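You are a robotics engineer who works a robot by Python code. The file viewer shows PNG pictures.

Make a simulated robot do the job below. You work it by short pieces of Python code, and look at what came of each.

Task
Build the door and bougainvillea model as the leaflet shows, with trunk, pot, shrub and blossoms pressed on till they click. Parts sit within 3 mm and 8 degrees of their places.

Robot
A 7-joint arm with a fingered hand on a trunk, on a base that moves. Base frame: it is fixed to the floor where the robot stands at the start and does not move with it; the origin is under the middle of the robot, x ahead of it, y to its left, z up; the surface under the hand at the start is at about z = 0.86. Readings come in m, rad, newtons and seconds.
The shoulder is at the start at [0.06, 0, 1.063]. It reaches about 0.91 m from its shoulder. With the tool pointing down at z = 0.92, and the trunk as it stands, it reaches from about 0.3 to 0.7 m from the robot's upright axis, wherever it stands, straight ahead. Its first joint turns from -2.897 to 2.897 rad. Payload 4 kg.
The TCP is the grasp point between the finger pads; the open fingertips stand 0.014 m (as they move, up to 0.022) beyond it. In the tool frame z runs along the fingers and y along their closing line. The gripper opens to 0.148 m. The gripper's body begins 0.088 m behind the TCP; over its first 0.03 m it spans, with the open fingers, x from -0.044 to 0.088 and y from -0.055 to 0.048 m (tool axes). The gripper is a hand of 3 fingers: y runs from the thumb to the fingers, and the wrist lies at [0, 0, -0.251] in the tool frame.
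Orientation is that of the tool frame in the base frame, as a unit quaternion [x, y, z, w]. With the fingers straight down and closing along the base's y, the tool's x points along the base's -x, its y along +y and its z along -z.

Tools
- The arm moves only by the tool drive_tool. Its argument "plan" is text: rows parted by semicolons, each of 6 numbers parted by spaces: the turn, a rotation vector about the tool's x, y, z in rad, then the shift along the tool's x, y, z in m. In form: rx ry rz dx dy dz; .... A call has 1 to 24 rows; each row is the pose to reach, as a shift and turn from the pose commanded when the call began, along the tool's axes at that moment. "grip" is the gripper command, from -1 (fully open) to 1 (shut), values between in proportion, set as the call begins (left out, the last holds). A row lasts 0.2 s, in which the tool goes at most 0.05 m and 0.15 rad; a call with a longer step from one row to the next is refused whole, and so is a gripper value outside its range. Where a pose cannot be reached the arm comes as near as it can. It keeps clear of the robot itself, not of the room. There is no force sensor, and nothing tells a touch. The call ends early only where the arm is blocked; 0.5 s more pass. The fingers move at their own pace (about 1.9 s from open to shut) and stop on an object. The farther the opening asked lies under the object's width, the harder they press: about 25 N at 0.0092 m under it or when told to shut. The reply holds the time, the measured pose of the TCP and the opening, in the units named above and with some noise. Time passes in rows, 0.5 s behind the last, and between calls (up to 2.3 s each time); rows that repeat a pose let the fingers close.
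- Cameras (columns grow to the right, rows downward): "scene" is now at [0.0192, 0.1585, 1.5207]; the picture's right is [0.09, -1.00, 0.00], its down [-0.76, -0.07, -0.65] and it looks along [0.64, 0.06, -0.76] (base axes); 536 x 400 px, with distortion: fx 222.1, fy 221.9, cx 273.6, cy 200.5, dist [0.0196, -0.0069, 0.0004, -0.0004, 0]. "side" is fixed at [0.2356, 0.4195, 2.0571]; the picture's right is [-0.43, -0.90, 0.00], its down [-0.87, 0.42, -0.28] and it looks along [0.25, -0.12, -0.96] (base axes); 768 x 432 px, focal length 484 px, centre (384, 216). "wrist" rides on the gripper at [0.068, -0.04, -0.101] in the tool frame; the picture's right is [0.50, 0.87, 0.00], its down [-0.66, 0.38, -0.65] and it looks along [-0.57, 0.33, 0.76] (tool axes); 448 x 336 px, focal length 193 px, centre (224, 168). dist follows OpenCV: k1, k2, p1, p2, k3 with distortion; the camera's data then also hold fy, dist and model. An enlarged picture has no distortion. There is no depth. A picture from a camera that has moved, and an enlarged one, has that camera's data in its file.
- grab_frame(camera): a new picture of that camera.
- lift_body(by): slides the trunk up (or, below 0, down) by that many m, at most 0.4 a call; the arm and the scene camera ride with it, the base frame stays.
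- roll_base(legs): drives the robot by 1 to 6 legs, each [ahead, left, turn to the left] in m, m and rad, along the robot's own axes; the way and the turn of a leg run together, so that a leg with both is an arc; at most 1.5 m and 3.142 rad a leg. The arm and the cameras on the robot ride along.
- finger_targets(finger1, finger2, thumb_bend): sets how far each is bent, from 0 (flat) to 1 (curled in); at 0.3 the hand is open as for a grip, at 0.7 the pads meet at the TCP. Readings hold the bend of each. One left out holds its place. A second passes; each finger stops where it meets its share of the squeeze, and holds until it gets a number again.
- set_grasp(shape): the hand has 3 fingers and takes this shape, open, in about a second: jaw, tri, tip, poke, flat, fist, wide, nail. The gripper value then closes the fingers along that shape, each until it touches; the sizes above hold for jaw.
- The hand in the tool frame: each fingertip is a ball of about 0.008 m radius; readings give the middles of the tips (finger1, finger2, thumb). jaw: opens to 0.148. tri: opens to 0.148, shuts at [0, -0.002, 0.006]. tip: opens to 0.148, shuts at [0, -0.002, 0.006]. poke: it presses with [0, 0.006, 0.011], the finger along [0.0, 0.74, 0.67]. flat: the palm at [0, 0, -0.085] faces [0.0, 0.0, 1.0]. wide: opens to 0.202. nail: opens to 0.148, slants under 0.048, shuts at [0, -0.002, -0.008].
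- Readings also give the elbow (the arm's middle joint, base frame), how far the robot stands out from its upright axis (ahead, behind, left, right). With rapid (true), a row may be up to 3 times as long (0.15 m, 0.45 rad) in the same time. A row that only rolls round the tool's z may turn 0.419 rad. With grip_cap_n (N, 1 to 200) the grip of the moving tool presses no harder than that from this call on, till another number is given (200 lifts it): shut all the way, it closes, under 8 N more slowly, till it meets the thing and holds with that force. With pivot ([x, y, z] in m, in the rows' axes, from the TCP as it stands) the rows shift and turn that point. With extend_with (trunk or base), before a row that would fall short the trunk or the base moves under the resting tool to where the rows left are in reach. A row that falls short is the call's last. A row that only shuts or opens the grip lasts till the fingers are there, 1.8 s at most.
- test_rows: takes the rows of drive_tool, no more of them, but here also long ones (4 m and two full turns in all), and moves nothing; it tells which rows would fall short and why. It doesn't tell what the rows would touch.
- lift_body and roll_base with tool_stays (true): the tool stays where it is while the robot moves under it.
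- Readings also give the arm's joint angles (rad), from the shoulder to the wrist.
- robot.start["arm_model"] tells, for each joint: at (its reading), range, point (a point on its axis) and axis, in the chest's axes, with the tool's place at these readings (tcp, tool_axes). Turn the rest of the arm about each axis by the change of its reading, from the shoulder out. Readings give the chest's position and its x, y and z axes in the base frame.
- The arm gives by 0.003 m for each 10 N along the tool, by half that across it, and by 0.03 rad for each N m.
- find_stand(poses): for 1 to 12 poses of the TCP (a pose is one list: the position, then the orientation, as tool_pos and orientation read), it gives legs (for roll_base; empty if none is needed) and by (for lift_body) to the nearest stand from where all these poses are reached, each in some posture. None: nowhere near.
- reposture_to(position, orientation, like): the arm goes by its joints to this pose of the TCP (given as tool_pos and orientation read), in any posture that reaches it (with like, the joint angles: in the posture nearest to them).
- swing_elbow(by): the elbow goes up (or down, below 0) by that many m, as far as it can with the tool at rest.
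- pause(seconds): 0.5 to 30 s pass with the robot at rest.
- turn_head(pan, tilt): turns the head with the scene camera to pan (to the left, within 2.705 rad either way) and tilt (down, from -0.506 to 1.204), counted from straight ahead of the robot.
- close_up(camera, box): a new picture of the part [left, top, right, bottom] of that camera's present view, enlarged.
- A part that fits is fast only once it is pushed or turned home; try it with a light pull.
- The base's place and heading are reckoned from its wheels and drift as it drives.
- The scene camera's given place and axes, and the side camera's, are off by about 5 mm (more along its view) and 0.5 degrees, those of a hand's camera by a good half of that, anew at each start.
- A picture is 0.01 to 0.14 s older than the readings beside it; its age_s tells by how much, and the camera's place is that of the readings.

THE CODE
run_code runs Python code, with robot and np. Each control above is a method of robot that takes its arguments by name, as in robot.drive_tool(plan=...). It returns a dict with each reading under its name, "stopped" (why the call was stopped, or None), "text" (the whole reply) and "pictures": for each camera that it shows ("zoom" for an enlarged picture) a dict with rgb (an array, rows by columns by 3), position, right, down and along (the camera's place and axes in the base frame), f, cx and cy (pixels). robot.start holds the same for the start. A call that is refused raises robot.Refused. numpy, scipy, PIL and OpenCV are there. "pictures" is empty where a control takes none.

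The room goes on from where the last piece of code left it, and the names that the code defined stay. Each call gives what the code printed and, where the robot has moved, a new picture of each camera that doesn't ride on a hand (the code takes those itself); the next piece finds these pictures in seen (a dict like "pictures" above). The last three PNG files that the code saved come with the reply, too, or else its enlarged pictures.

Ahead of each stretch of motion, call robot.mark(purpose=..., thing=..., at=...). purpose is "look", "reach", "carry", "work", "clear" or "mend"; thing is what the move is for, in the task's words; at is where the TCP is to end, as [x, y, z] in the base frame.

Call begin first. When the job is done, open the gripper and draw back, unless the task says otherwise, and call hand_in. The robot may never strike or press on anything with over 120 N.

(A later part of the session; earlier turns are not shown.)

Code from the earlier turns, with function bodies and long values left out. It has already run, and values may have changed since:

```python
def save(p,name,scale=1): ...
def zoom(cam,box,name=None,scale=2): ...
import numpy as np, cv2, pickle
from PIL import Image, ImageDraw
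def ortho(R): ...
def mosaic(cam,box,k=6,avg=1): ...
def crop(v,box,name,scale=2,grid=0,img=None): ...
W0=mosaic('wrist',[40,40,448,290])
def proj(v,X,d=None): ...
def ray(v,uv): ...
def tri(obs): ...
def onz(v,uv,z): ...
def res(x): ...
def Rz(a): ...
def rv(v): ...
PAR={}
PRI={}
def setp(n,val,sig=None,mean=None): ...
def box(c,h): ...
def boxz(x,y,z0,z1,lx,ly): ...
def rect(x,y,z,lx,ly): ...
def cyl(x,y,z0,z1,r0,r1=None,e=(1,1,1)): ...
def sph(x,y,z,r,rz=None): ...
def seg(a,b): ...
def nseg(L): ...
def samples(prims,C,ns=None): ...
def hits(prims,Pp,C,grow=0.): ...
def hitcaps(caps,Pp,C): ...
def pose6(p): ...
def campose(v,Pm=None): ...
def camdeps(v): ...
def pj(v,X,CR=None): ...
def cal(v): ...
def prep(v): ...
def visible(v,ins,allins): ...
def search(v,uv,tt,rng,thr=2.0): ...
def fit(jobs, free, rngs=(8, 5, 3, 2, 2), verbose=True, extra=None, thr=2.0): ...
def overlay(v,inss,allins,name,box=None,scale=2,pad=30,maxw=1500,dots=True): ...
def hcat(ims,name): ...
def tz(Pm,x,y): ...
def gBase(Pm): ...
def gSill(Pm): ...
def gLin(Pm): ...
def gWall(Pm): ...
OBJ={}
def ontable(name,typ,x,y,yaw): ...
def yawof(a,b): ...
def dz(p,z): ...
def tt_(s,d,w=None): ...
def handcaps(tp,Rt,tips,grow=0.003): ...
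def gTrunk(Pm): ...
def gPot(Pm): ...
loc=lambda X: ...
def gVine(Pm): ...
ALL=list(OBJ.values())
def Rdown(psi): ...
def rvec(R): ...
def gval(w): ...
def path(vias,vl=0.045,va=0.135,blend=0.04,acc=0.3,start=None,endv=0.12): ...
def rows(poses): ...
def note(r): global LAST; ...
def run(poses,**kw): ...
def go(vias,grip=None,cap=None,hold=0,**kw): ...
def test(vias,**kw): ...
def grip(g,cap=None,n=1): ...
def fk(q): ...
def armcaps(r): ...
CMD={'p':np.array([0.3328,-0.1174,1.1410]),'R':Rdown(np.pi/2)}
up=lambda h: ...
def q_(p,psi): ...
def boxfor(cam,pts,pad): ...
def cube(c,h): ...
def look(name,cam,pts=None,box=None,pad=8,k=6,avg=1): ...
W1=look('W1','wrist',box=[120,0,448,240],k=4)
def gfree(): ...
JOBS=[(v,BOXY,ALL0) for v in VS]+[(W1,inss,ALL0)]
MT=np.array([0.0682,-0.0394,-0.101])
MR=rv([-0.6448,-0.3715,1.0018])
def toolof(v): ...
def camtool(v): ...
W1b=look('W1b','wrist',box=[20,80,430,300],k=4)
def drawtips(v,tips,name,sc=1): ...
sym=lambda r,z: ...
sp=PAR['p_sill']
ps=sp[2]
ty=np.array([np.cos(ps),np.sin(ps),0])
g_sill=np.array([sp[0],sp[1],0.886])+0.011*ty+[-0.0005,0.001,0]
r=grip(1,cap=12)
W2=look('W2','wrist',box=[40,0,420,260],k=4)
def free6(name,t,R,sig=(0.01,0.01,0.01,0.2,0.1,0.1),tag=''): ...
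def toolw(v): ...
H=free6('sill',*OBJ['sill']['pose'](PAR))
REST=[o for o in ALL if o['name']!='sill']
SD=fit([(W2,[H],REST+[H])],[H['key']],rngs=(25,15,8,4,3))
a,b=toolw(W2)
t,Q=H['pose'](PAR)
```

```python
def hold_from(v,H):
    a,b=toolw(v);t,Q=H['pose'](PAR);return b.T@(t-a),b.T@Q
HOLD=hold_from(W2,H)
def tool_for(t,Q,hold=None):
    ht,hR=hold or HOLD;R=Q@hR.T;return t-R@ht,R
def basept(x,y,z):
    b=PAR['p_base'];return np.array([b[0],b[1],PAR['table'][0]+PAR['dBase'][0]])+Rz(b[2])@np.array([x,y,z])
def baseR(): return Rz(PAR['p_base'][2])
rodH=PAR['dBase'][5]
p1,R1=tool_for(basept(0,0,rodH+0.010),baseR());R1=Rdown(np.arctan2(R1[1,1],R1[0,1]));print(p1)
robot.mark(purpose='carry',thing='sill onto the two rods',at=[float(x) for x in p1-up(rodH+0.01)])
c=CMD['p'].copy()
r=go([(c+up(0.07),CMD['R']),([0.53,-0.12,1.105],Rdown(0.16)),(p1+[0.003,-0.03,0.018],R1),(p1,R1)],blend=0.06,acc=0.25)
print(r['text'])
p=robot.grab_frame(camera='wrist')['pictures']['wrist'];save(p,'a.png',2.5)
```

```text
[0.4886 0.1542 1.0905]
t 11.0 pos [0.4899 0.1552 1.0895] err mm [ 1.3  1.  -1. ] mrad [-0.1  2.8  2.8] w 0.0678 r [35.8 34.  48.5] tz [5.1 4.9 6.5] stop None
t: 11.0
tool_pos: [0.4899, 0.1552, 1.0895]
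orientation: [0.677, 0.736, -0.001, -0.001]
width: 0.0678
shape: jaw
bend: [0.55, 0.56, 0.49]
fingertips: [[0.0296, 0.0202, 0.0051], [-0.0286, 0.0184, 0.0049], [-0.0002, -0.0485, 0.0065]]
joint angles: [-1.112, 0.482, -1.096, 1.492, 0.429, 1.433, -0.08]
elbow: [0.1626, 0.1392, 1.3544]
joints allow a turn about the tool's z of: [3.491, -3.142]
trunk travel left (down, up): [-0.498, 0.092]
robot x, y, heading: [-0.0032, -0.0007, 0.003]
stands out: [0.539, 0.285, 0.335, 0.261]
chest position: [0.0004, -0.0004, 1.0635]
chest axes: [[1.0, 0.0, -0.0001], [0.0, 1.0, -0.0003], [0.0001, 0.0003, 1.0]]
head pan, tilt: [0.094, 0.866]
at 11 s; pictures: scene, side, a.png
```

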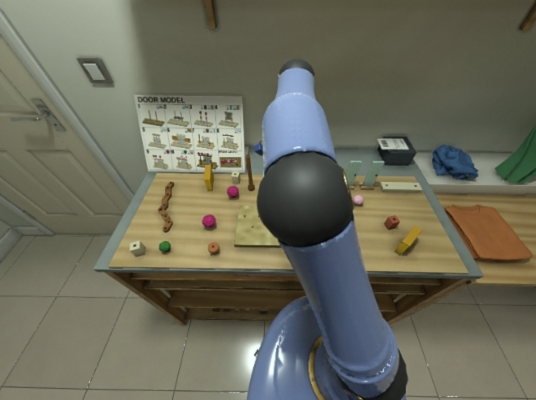

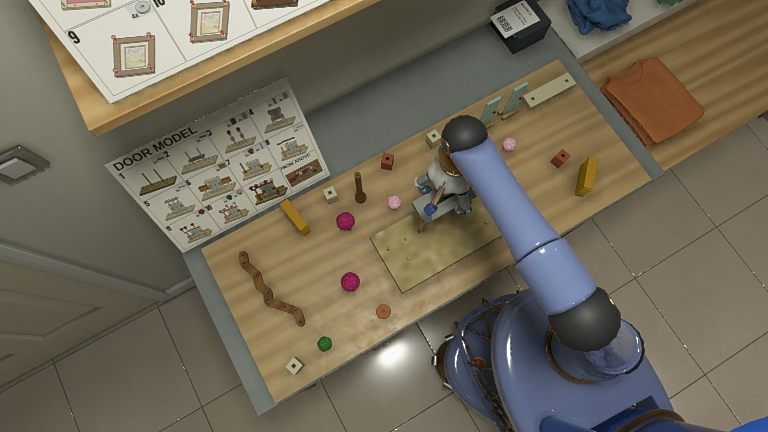

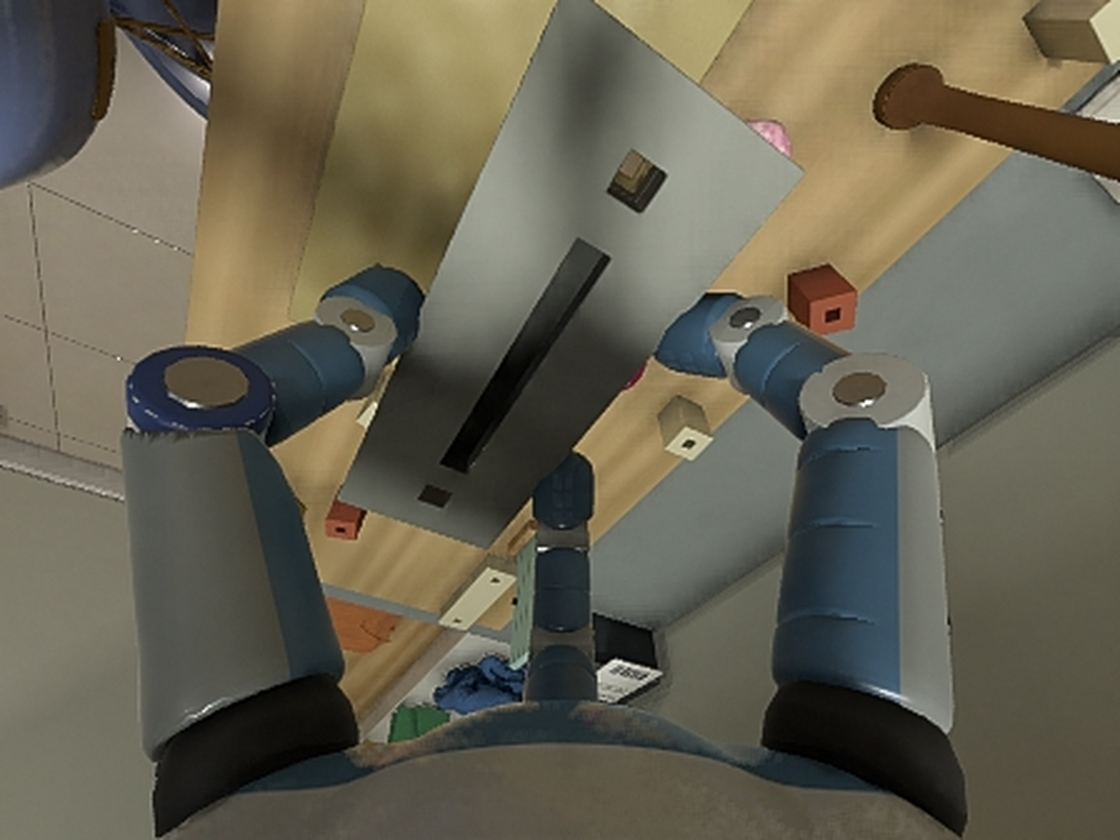

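```python
W3=look('W3','wrist',box=[70,0,448,260],k=5)
D3=look('D3','side',pts=cube(basept(0,0,0.1),[0.1,0.17,0.09]),pad=0)
def predict(v,hold=None):
    ht,hR=hold or HOLD;a,b=toolw(v);return a+b@ht,b@hR
H=free6('sill',*predict(W3));REST=[o for o in ALL if o['name']!='sill'];AI=REST+[H]
env=[o for o in REST if o['type'] not in('mag','pink','shrub')]
fit([(W3,[H],AI)],[H['key']],rngs=(30,20,10,5,3))
PRI['own_W3'][1][:]=[0.003]*3+[0.005]*3
SD=fit([(W3,env+[H],AI)],['own_W3',H['key']],rngs=(14,10,6,4,3,2));print(PAR['own_W3']*1e3,SD['own_W3']*1e3)
def rel(H):
    t,Q=H['pose'](PAR);B=baseR();return np.round(B.T@(t-basept(0,0,0))*1e3,2),np.round(rvec(B.T@Q)*1e3,1)
print(rel(H),SD[H['key']]*1e3)
overlay(W3,env+[H],AI,'a.png',scale=1);overlay(D3,env+[H],AI,'b.png',scale=2);
```

```text
W3/sill 128/143 med0.36
W3/base 18/30 med0.49; W3/lintel 149/150 med0.05; W3/B2 60/60 med0.11; W3/R2 98/108 med0.30; W3/B3 49/50 med0.52; W3/d2 16/16 med0.12; W3/trunk 70/87 med0.49; W3/sill 121/143 med0.30
[ 1.1203  0.1696  2.1456 -2.297   2.3986 -1.1107] [0.1919 0.1034 0.1341 0.2728 0.8466 0.2101]
(array([ -0.63,   0.22, 184.32]), array([ 3.4, -4.8,  1. ])) [0.1845 0.1035 0.1656 0.5411 0.9602 3.289 ]
at 11 s; pictures: a.png, b.png
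```

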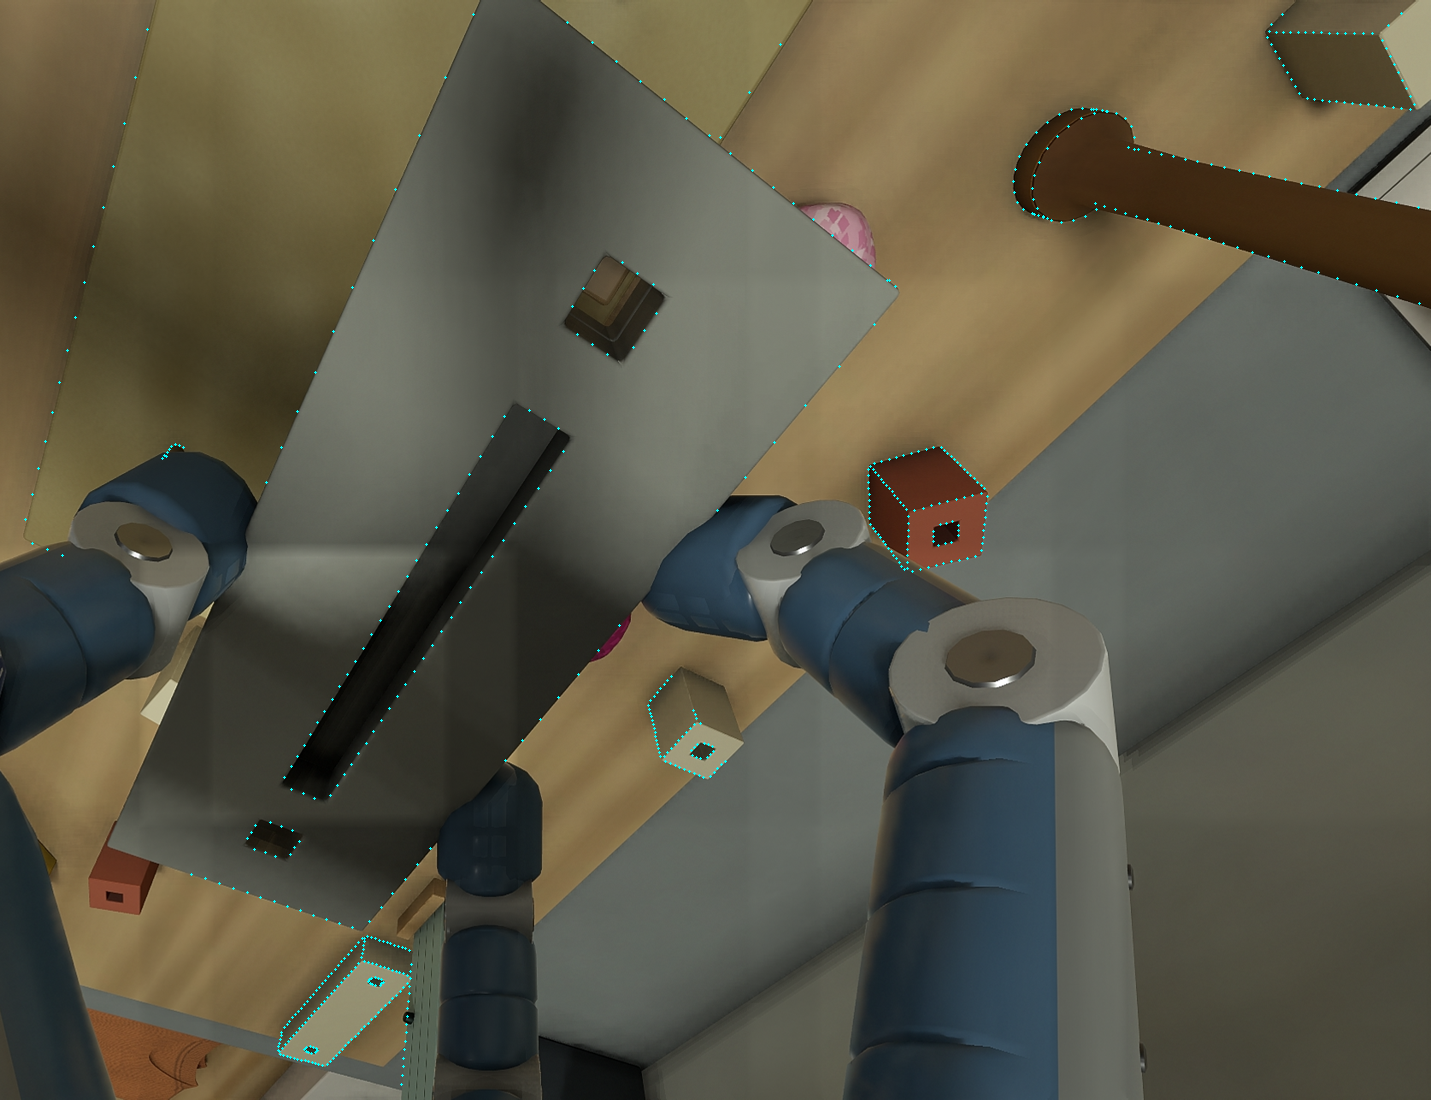

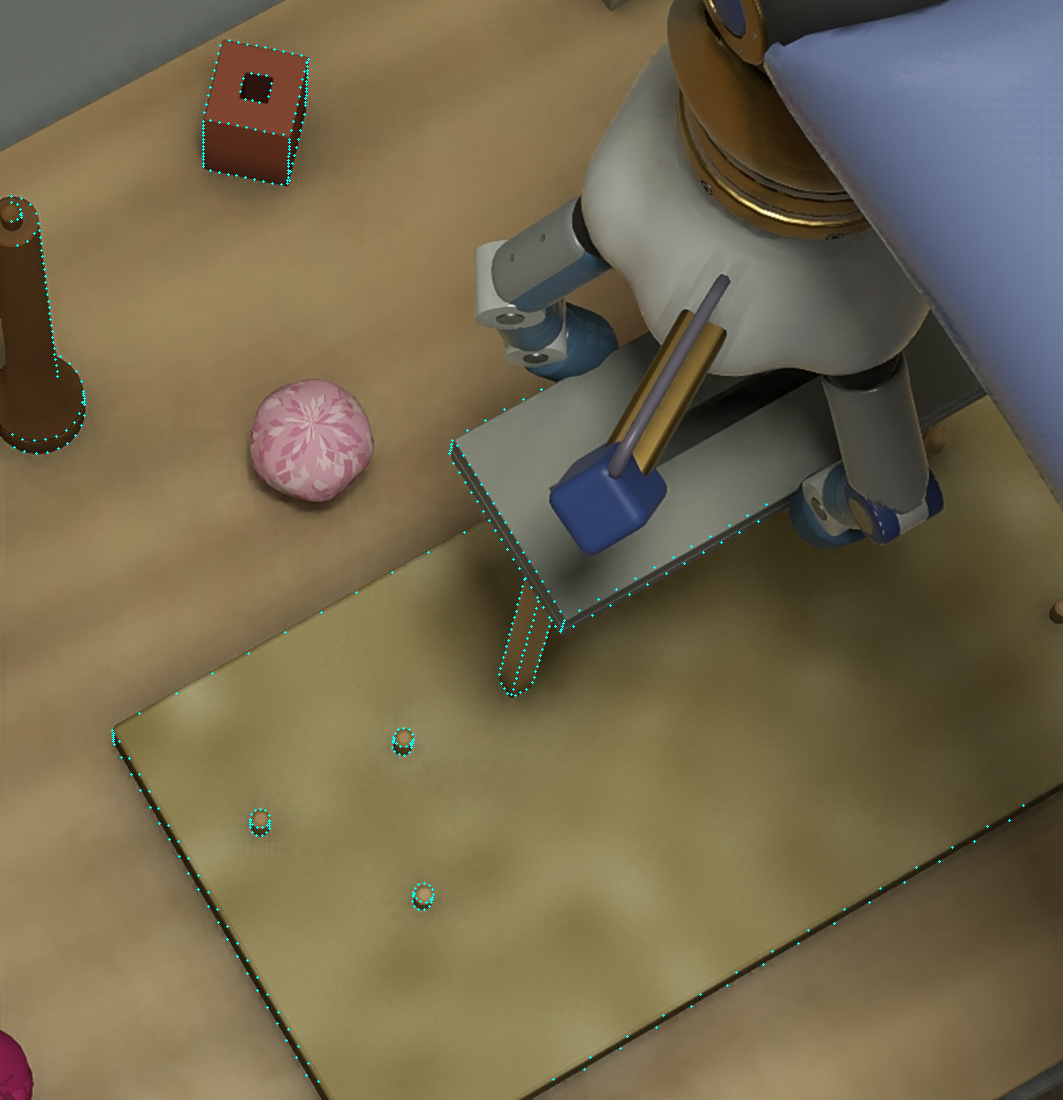

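```python
PRI['own_W3'][1][:]=[0.0005]*3+[0.002]*3
JOBS+=[(W3,env+[H],AI),(D3,[H],AI)]
OWN=['own_W0','own_W1','own_W3']
fr=gfree()+OWN+[H['key']]
SD=fit(JOBS,fr,rngs=(3,2,2),verbose=False)
for k in ['cam_scene','cam_side','cam_wrist','table','dBase','dSill','p_base']+OWN: print(k,PAR[k]*1000,SD[k]*1000)
print(rel(H));fit([(W3,env+[H],AI),(D3,[H],AI)],[H['key']],rngs=(2,));print(rel(H))
# draw the hidden rod top and the hole's lower rim
def drawpts(v,X,box,name,scale=3,col=(255,255,0)):
    im=crop(v,box,None,scale);d=ImageDraw.Draw(im)
    for x,y in (pj(v,X)-box[:2]+.5)*scale-.5: d.ellipse([x-1,y-1,x+1,y+1],fill=col)
    im.save(name)
s_=PAR['dBase'][6]/2;a_=PAR['dBase'][4]
X=samples([rect(0,s_,PAR['dBase'][5],a_,a_)],np.zeros(3),[12]*4)[0];X=np.array([basept(*x) for x in X])
c=pj(W3,X).mean(0).astype(int);drawpts(W3,X,[c[0]-90,c[1]-70,c[0]+110,c[1]+130],'a.png',4)
print(hold_from(W3,H)[0],toolw(W3)[0]-CMD['p'])
```

```text
cam_scene [ 2.4953  1.669  -7.9144 -5.1996  2.45    0.6693] [0.918  1.6282 2.0284 0.4091 0.92   1.047 ]
cam_side [-1.7563 -2.6886  0.9611  1.8147  1.64    0.2113] [1.0022 1.0536 2.6429 0.3706 0.4499 1.3157]
cam_wrist [-1.1302 -2.6894 -4.1014  4.5001  1.9588 -0.7699] [0.5469 1.593  1.8572 1.174  1.4183 1.4783]
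table [865.9703   0.       0.    ] [2.4424 6.     6.    ]
dBase [ 21.5283 110.0535  48.7155 339.8631   7.3981 174.6603 112.0534] [0.1273 0.1633 0.1182 0.4767 0.0389 0.2856 0.1638]
dSill [ 55.6531 149.7714  15.4618   8.9979  81.5189   9.0233  -0.0096] [0.0959 0.2263 0.1099 0.0411 0.1679 0.0522 0.0315]
p_base [474.0204 153.0932  74.4378] [0.6448 0.6398 1.3923]
own_W0 [ 0.0924 -0.0744 -0.5752 -0.0358  1.885   1.2351] [0.4889 0.4906 0.3238 1.1843 1.1771 1.1359]
own_W1 [-0.1797  0.2045 -0.5869  0.466   0.1495 -0.1828] [0.4603 0.461  0.3406 1.3009 1.3634 1.187 ]
own_W3 [ 0.1053 -0.0601  1.1393 -1.4593  0.0008 -0.521 ] [0.4642 0.4622 0.306  1.163  1.1947 1.1337]
(array([ -1.07,   0.1 , 183.86]), array([ 3.4, -8.3,  0.9]))
W3/base 20/37 med0.62; W3/lintel 149/150 med0.06; W3/B2 61/61 med0.13; W3/R2 98/108 med0.23; W3/B3 48/50 med0.29; W3/d2 16/16 med0.12; W3/trunk 69/87 med0.33; W3/sill 135/142 med0.18; D3/sill 71/73 med0.08
(array([ -1.07,   0.1 , 183.86]), array([ 3.4, -8.2,  0.9]))
[ 0.0003 -0.016   0.0182] [ 0.0004 -0.0001 -0.001 ]
at 11 s; pictures: a.png
```

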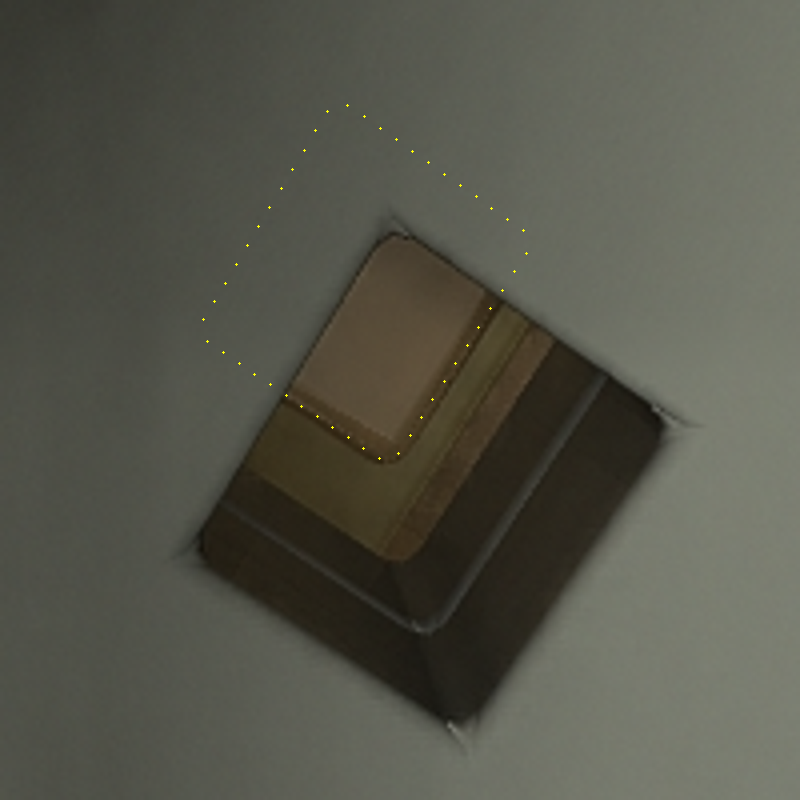

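```python
def correct(H,t_des,Q_des,tilt=True):
    # commanded pose that brings the held part to (t_des,Q_des)
    t,Q=H['pose'](PAR);dR=Q_des@Q.T
    if not tilt: dR=Rz(rvec(dR)[2])
    return t_des+dR@(CMD['p']-t),dR@CMD['R']
p2,R2=correct(H,basept(0,0,rodH+0.004),baseR(),tilt=False)
r=go([(p2,R2),(p2-up(0.009),R2)],vl=0.004,blend=0.002,acc=0.5,endv=0.5)
W4=look('W4','wrist',box=[70,0,448,260],k=4)
HOLD=hold_from(W3,H)
H4=free6('sill',*predict(W4),tag='4');AI=REST+[H4]
fit([(W4,[H4],AI)],[H4['key']],rngs=(15,8,4))
SD=fit([(W4,env+[H4],AI)],['own_W4',H4['key']],rngs=(8,4,3,2));print(PAR['own_W4']*1e3)
print(rel(H4),hold_from(W4,H4)[0],toolw(W4)[0]-CMD['p'])
c=pj(W4,basept(0,s_,rodH)).astype(int);crop(W4,[c[0]-90,c[1]-70,c[0]+110,c[1]+130],'a.png',4);
```

```text
t 12.4 pos [0.4901 0.1545 1.0749] err mm [ 0.4  0.3 -1.4] mrad [2.7 2.9 3.7] w 0.0679 r [34.7 34.  48.5] tz [5.  4.9 6.5] stop None
W4/sill 134/144 med0.18
W4/base 14/26 med0.74; W4/lintel 148/150 med0.06; W4/B2 54/54 med0.08; W4/R2 91/108 med0.14; W4/B3 35/35 med0.15; W4/d2 12/13 med0.10; W4/trunk 67/80 med0.24; W4/sill 134/143 med0.16
[ 0.5886 -0.8983  0.4522 -0.088  -1.0186 -0.8517]
(array([ -0.03,  -0.05, 169.28]), array([ 4. , -9.4,  1.4])) [ 0.0005 -0.0161  0.0181] [ 0.0005 -0.0003 -0.0014]
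at 12 s; pictures: scene, side, a.png
```

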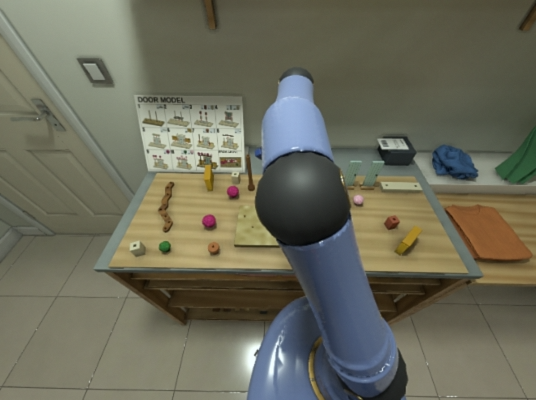

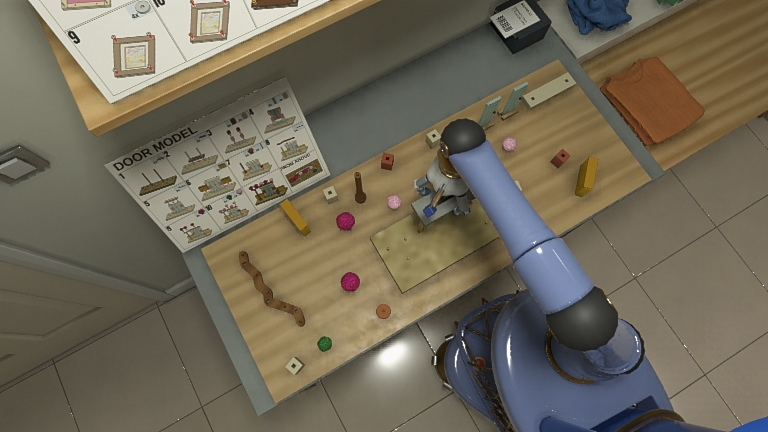

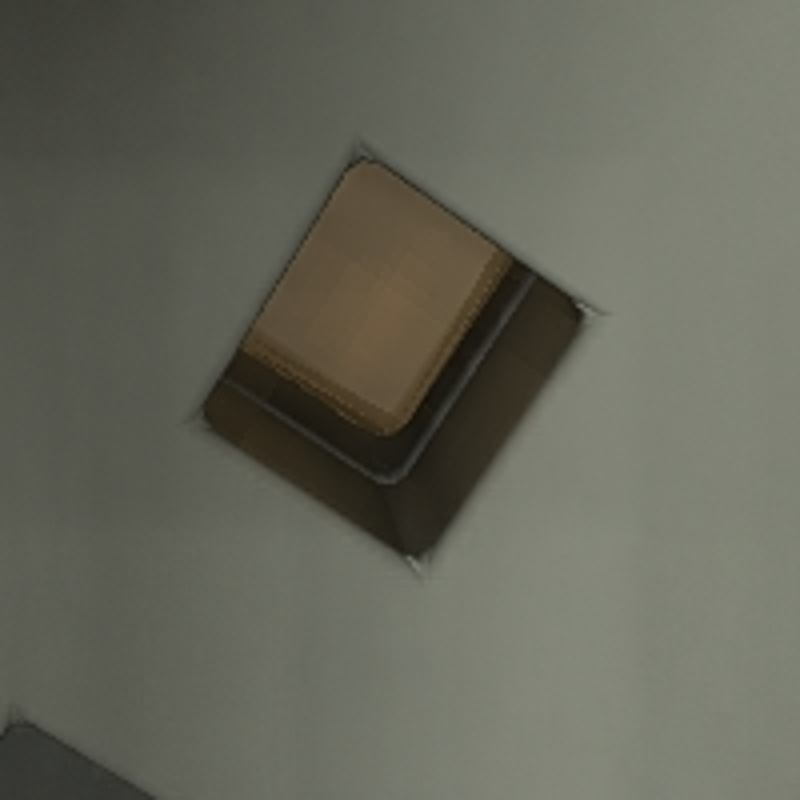

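```python
c=CMD['p'].copy();R=CMD['R']
r=go([(c-up(0.1693-0.070),R)],vl=0.02)
print(r['fingertips'])
D5=look('D5','side',pts=cube(basept(0,0.03,0.15),[0.06,0.08,0.06]),pad=0);save(D5,'a.png',2)
p=robot.grab_frame(camera='wrist')['pictures']['wrist'];save(p,'b.png',2.5)
```

```text
t 14.6 pos [0.49   0.1551 0.9763] err mm [ 0.3  0.9 -0.7] mrad [2.7 2.9 3.7] w 0.0681 r [34.7 33.1 48.5] tz [5.  4.4 6.5] stop None
[[0.0298, 0.0177, 0.005], [-0.0277, 0.0181, 0.0044], [-0.0002, -0.0485, 0.0065]]
at 15 s; pictures: scene, side, a.png, b.png
```

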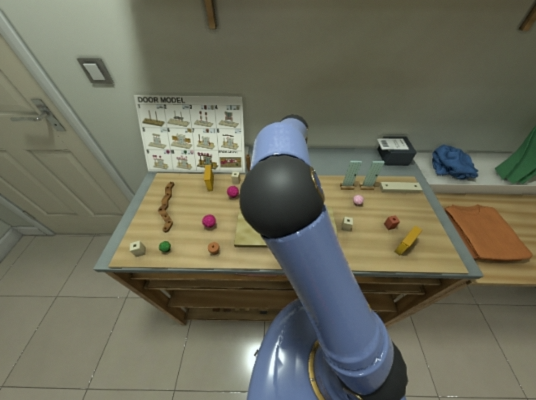

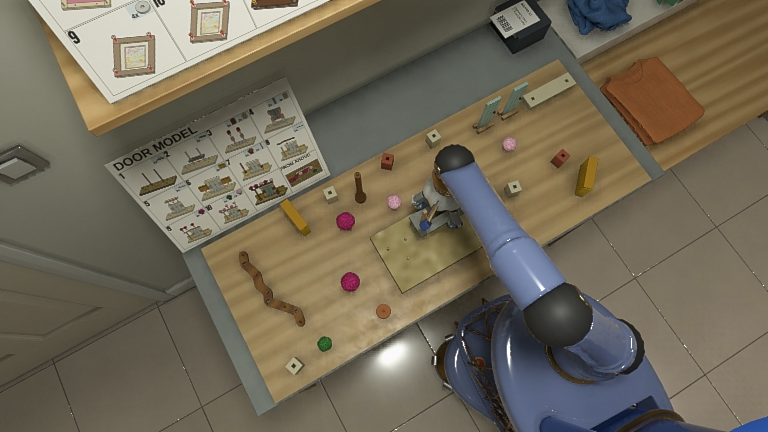

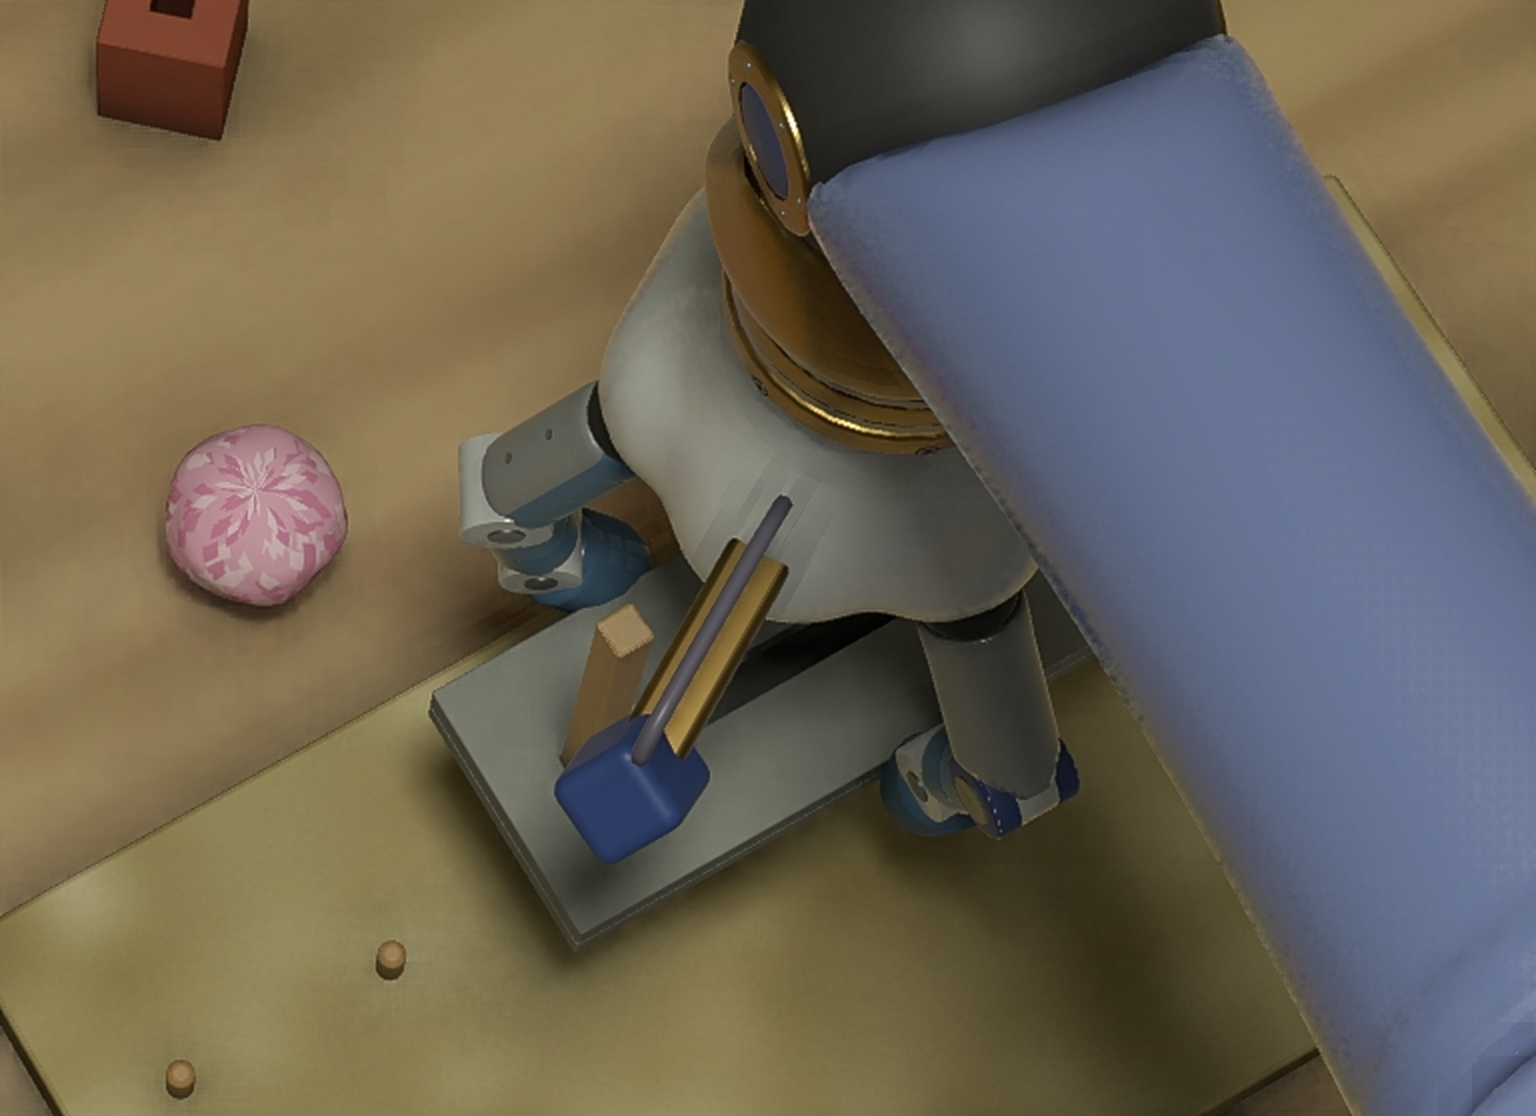

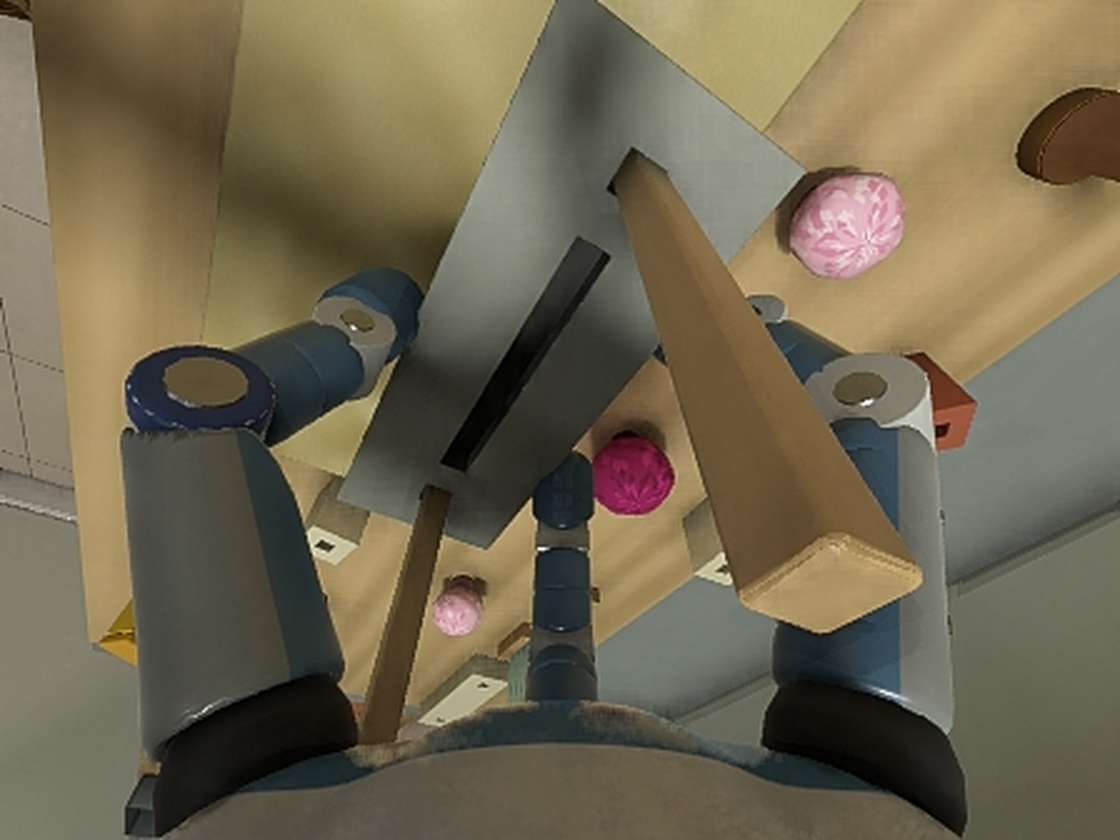

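```python
c=CMD['p'].copy();R=CMD['R']
r=go([(c-up(0.0703),R)],vl=0.016)
print(r['fingertips'])
W5=look('W5','wrist',box=[70,0,448,260],k=4)
H5=free6('sill',*predict(W5),tag='5');AI=REST+[H5]
fit([(W5,[H5],AI)],[H5['key']],rngs=(15,8,4),verbose=False)
SD=fit([(W5,env+[H5],AI)],['own_W5',H5['key']],rngs=(10,6,4,3,2));print(PAR['own_W5']*1e3)
print(rel(H5),hold_from(W5,H5)[0],toolw(W5)[0]-CMD['p'])
overlay(W5,env+[H5],AI,'a.png',scale=1);
```

```text
t 16.5 pos [0.4898 0.154  0.9072] err mm [ 0.1 -0.2  0.5] mrad [2.7 2.9 3.7] w 0.068 r [35.7 33.1 48.5] tz [4.7 4.4 6.5] stop None
[[0.0308, 0.018, 0.0047], [-0.0277, 0.0181, 0.0044], [-0.0002, -0.0485, 0.0065]]
W5/base 84/118 med0.53; W5/B2 25/26 med0.27; W5/R2 94/108 med0.45; W5/sill 125/127 med0.25
[ 1.3102 -0.6502  0.015   0.3181  0.401  -0.4868]
(array([-0.16, -0.39,  0.87]), array([-1. , -2.6,  2.1])) [ 0.0007 -0.0162  0.0183] [ 0.0006 -0.0009 -0.    ]
at 17 s; pictures: scene, side, a.png
```

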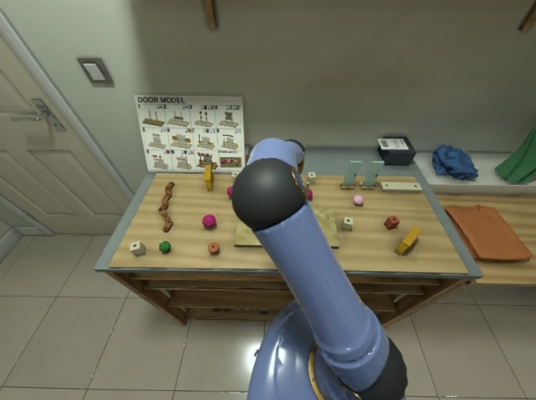

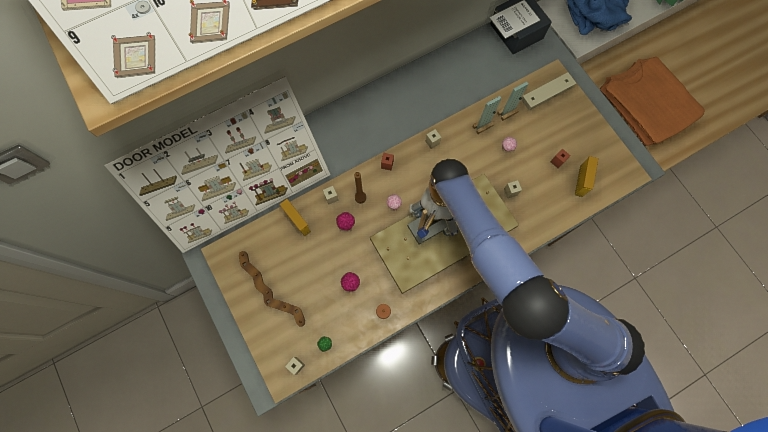

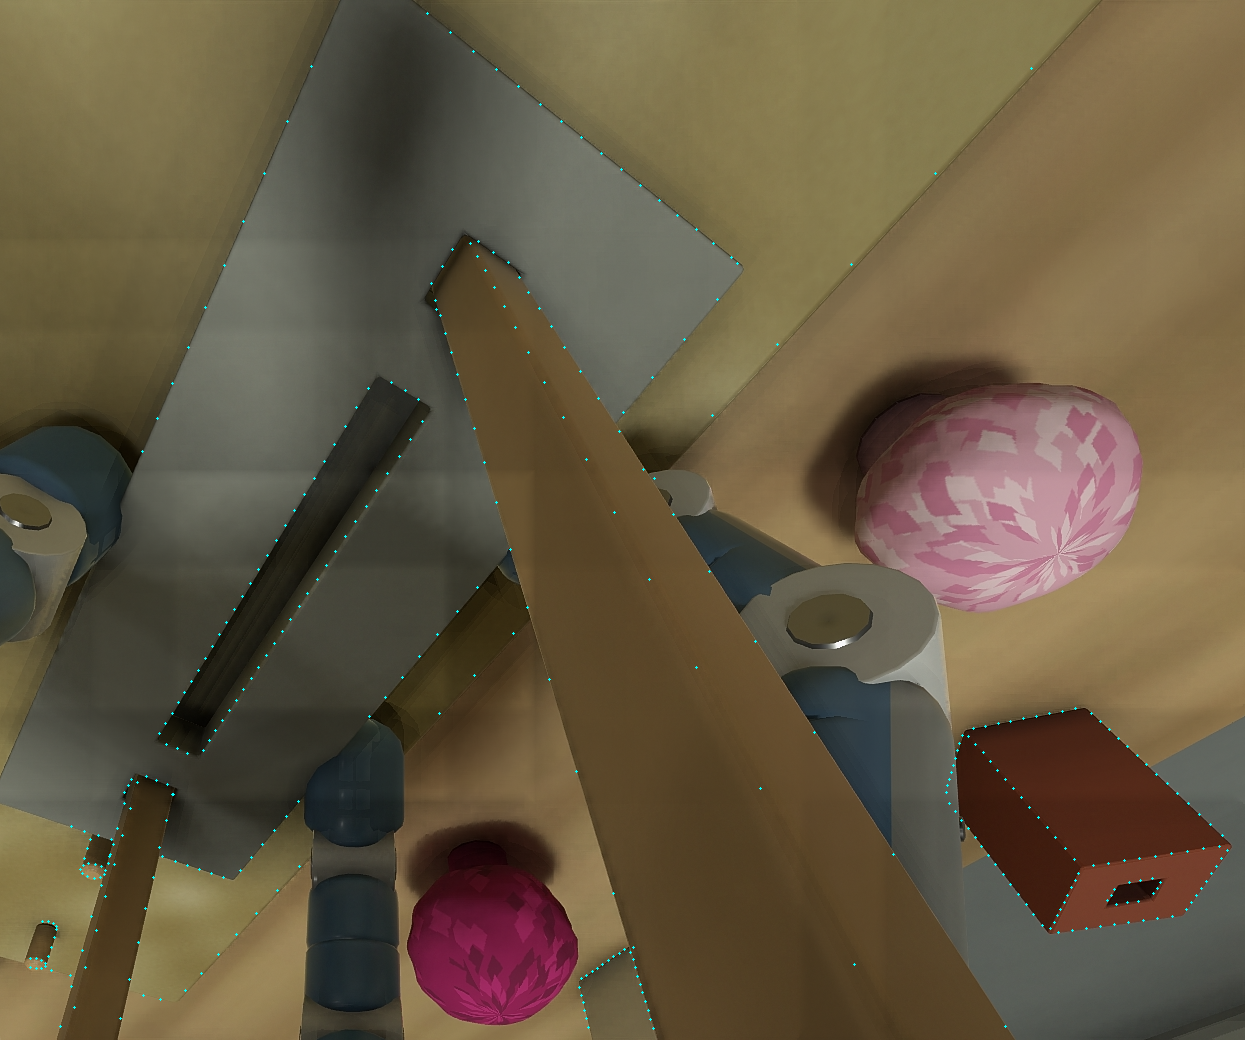

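```python
def placed(name,x,y,z,yaw=0):
    k='m_'+name;setp(k,[x,y,z,yaw,0,0],[0.001,0.001,0.001,0.05,0.005,0.005])
    def pose(Pm,k=k):
        b=Pm['p_base'];B=Rz(b[2]);t,Q=pose6(Pm[k]);return np.array([b[0],b[1],Pm['table'][0]+Pm['dBase'][0]])+B@t,B@Q
    OBJ[name]=dict(name=name,type=OBJ[name]['type'],deps=[k,'p_base','table','dBase'],pose=pose,nobottom=False,key=k)
def allobj(ex=()): return [o for n,o in OBJ.items() if n not in ex]
def envobj(ex=()): return [o for o in allobj(ex) if o['type'] not in('mag','pink','shrub')]
JOBS+=[(W4,env+[H4],REST+[H4]),(W5,env+[H5],REST+[H5])];OWN+=['own_W4','own_W5']
for k in OWN: PRI[k][1][:]=[0.0007]*3+[0.0015]*3
FIX=[H['key'],H4['key'],H5['key']]
placed('sill',0,0,0.0008)
def release(w,vias,wait=2,**kw):
    ps=[(CMD['p'],CMD['R'])]*wait+path(vias,**kw);return run(ps,grip=gval(w))
def psi_of(R): return np.arctan2(R[1,1],R[0,1])
def blockgrasp(n,psi0):
    p=PAR['p_'+n];psi=p[2]+np.round((psi0-p[2])/(np.pi/2))*np.pi/2;R=Rdown(psi)
    return np.array([p[0],p[1],PAR['table'][0]+PAR['dBlock'][1]-0.0085+0.006+0.0005])+0.001*R[:,1]+[-0.0005,0.0005,0],R
c=CMD['p'].copy();R=CMD['R']
robot.mark(purpose='clear',thing='sill',at=[float(x) for x in c+up(0.11)])
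release(0.104,[(c+up(0.05),R),(c+up(0.11)-0.005*R[:,1],R)],endv=0.4)
g,Rg=blockgrasp('B1',0);print(g)
robot.mark(purpose='reach',thing='cream block',at=[float(x) for x in g])
c=CMD['p'].copy()
go([(c-0.13*R[:,0]+up(0.005),R),(g+up(0.10),Rg),(g,Rg)],grip=gval(0.062),blend=0.04,vl=0.04)
W6=look('W6','wrist',box=[100,0,370,220],k=4);save(W6,'a.png')
```

```text
t 19.6 pos [0.4845 0.1534 1.0163] err mm [-0.2 -0.4 -0.4] mrad [2.7 2.9 3.7] w 0.1045 r [60.1 59.8 61.6] tz [6.4 5.8 6.2] stop None
[ 0.4661 -0.0564  0.9064]
t 22.3 pos [ 0.468  -0.0562  0.9044] err mm [ 1.9  0.2 -2. ] mrad [-5.6  0.4  1.5] w 0.0629 r [39.  38.8 38.9] tz [6.  5.9 5.9] stop None
at 22 s; pictures: scene, side, a.png
```

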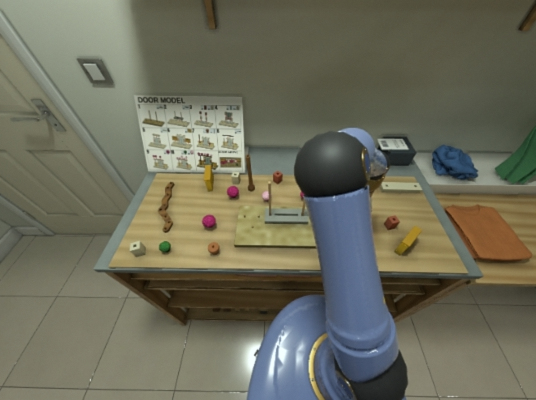

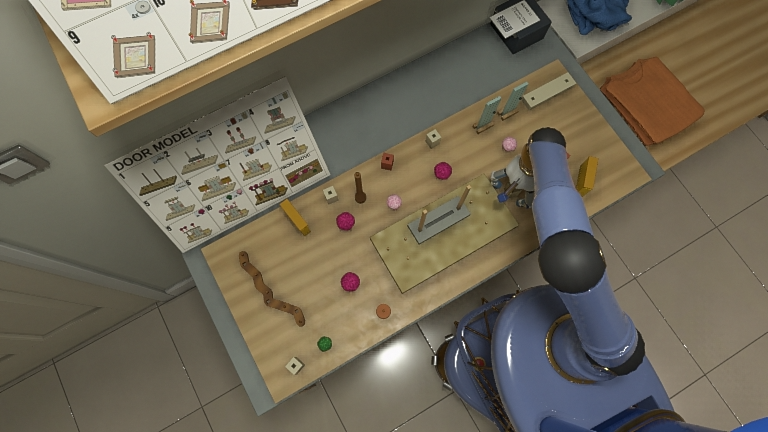

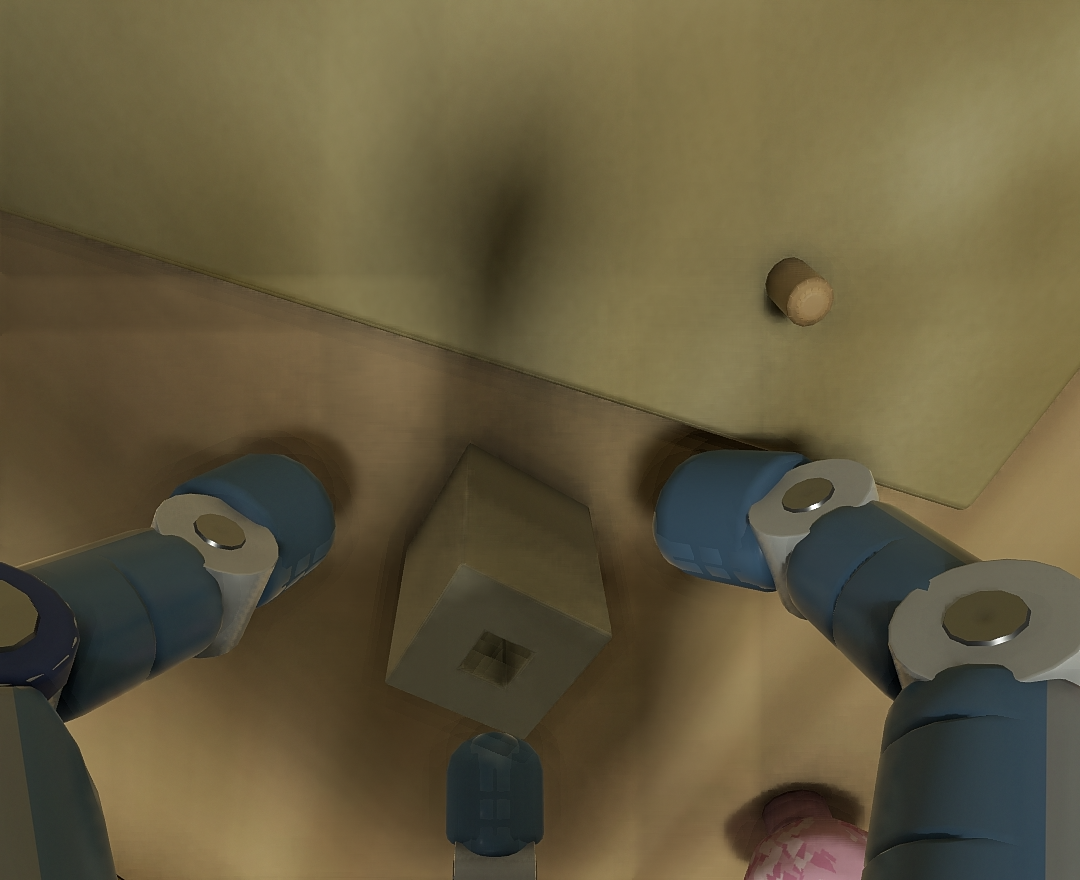

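```python
AI=allobj();PRI['own_W6'][1][:]=[0.001]*3+[0.0015]*3
fit([(W6,[OBJ['B1'],OBJ['base']],AI)],['own_W6'],rngs=(12,8,4,3),thr=1.0);print(PAR['own_W6']*1e3)
a,b=toolw(W6);t,Q=OBJ['B1']['pose'](PAR);print('in tool',b.T@(t-a),rvec(b.T@Q),a-CMD['p'])
JOBS+=[(W6,[OBJ['B1'],OBJ['base']],AI)];OWN+=['own_W6']
r=grip(1,cap=10);print(r['fingertips'])
W7=look('W7','wrist',box=[175,85,275,200],k=4)
H=free6('B1',t,Q);AI=allobj(['B1'])+[H]
PAR['own_W7'][:]=PAR['own_W6']+np.r_[W6['C']-W7['C'],0,0,0]
SD=fit([(W7,[H],AI)],[H['key']],rngs=(20,12,6,3,2),thr=1.0);print(PAR[H['key']]*1e3,SD[H['key']]*1e3,PAR['p_B1']*1e3)
HOLD=hold_from(W7,H);print(HOLD[0])
hcat([overlay(W6,[OBJ['B1']],allobj(),None,scale=2,pad=60),overlay(W7,[H],AI,None,scale=2,pad=100)],'a.png')
```

```text
W6/B1 90/108 med0.46; W6/base 33/51 med0.99
[ 0.5474 -1.4773 -1.5321  0.5376  0.6225 -0.8047]
in tool [ 0.0014 -0.0017  0.0385] [-2.2178 -2.2223  0.0098] [ 0.0011 -0.0018 -0.0019]
t 24.5 pos [ 0.4679 -0.0562  0.9044] err mm [ 1.8  0.2 -2. ] mrad [-4.1  1.7  1.5] w 0.0295 r [21.2 21.2 18.9] tz [5.3 5.4 5.3] stop None
[[0.0189, 0.0097, 0.0053], [-0.019, 0.0094, 0.0054], [-0.0004, -0.0189, 0.0053]]
W7/B1 49/58 med0.27
[ 465.9532  -57.7999  866.916  -146.6588    8.1479    4.2597] [0.1427 0.1788 0.3547 5.135  4.3483 3.4566] [ 465.6494  -56.7507 -154.3955]
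[ 0.0004 -0.0013  0.0376]
at 25 s; pictures: scene, side, a.png
```

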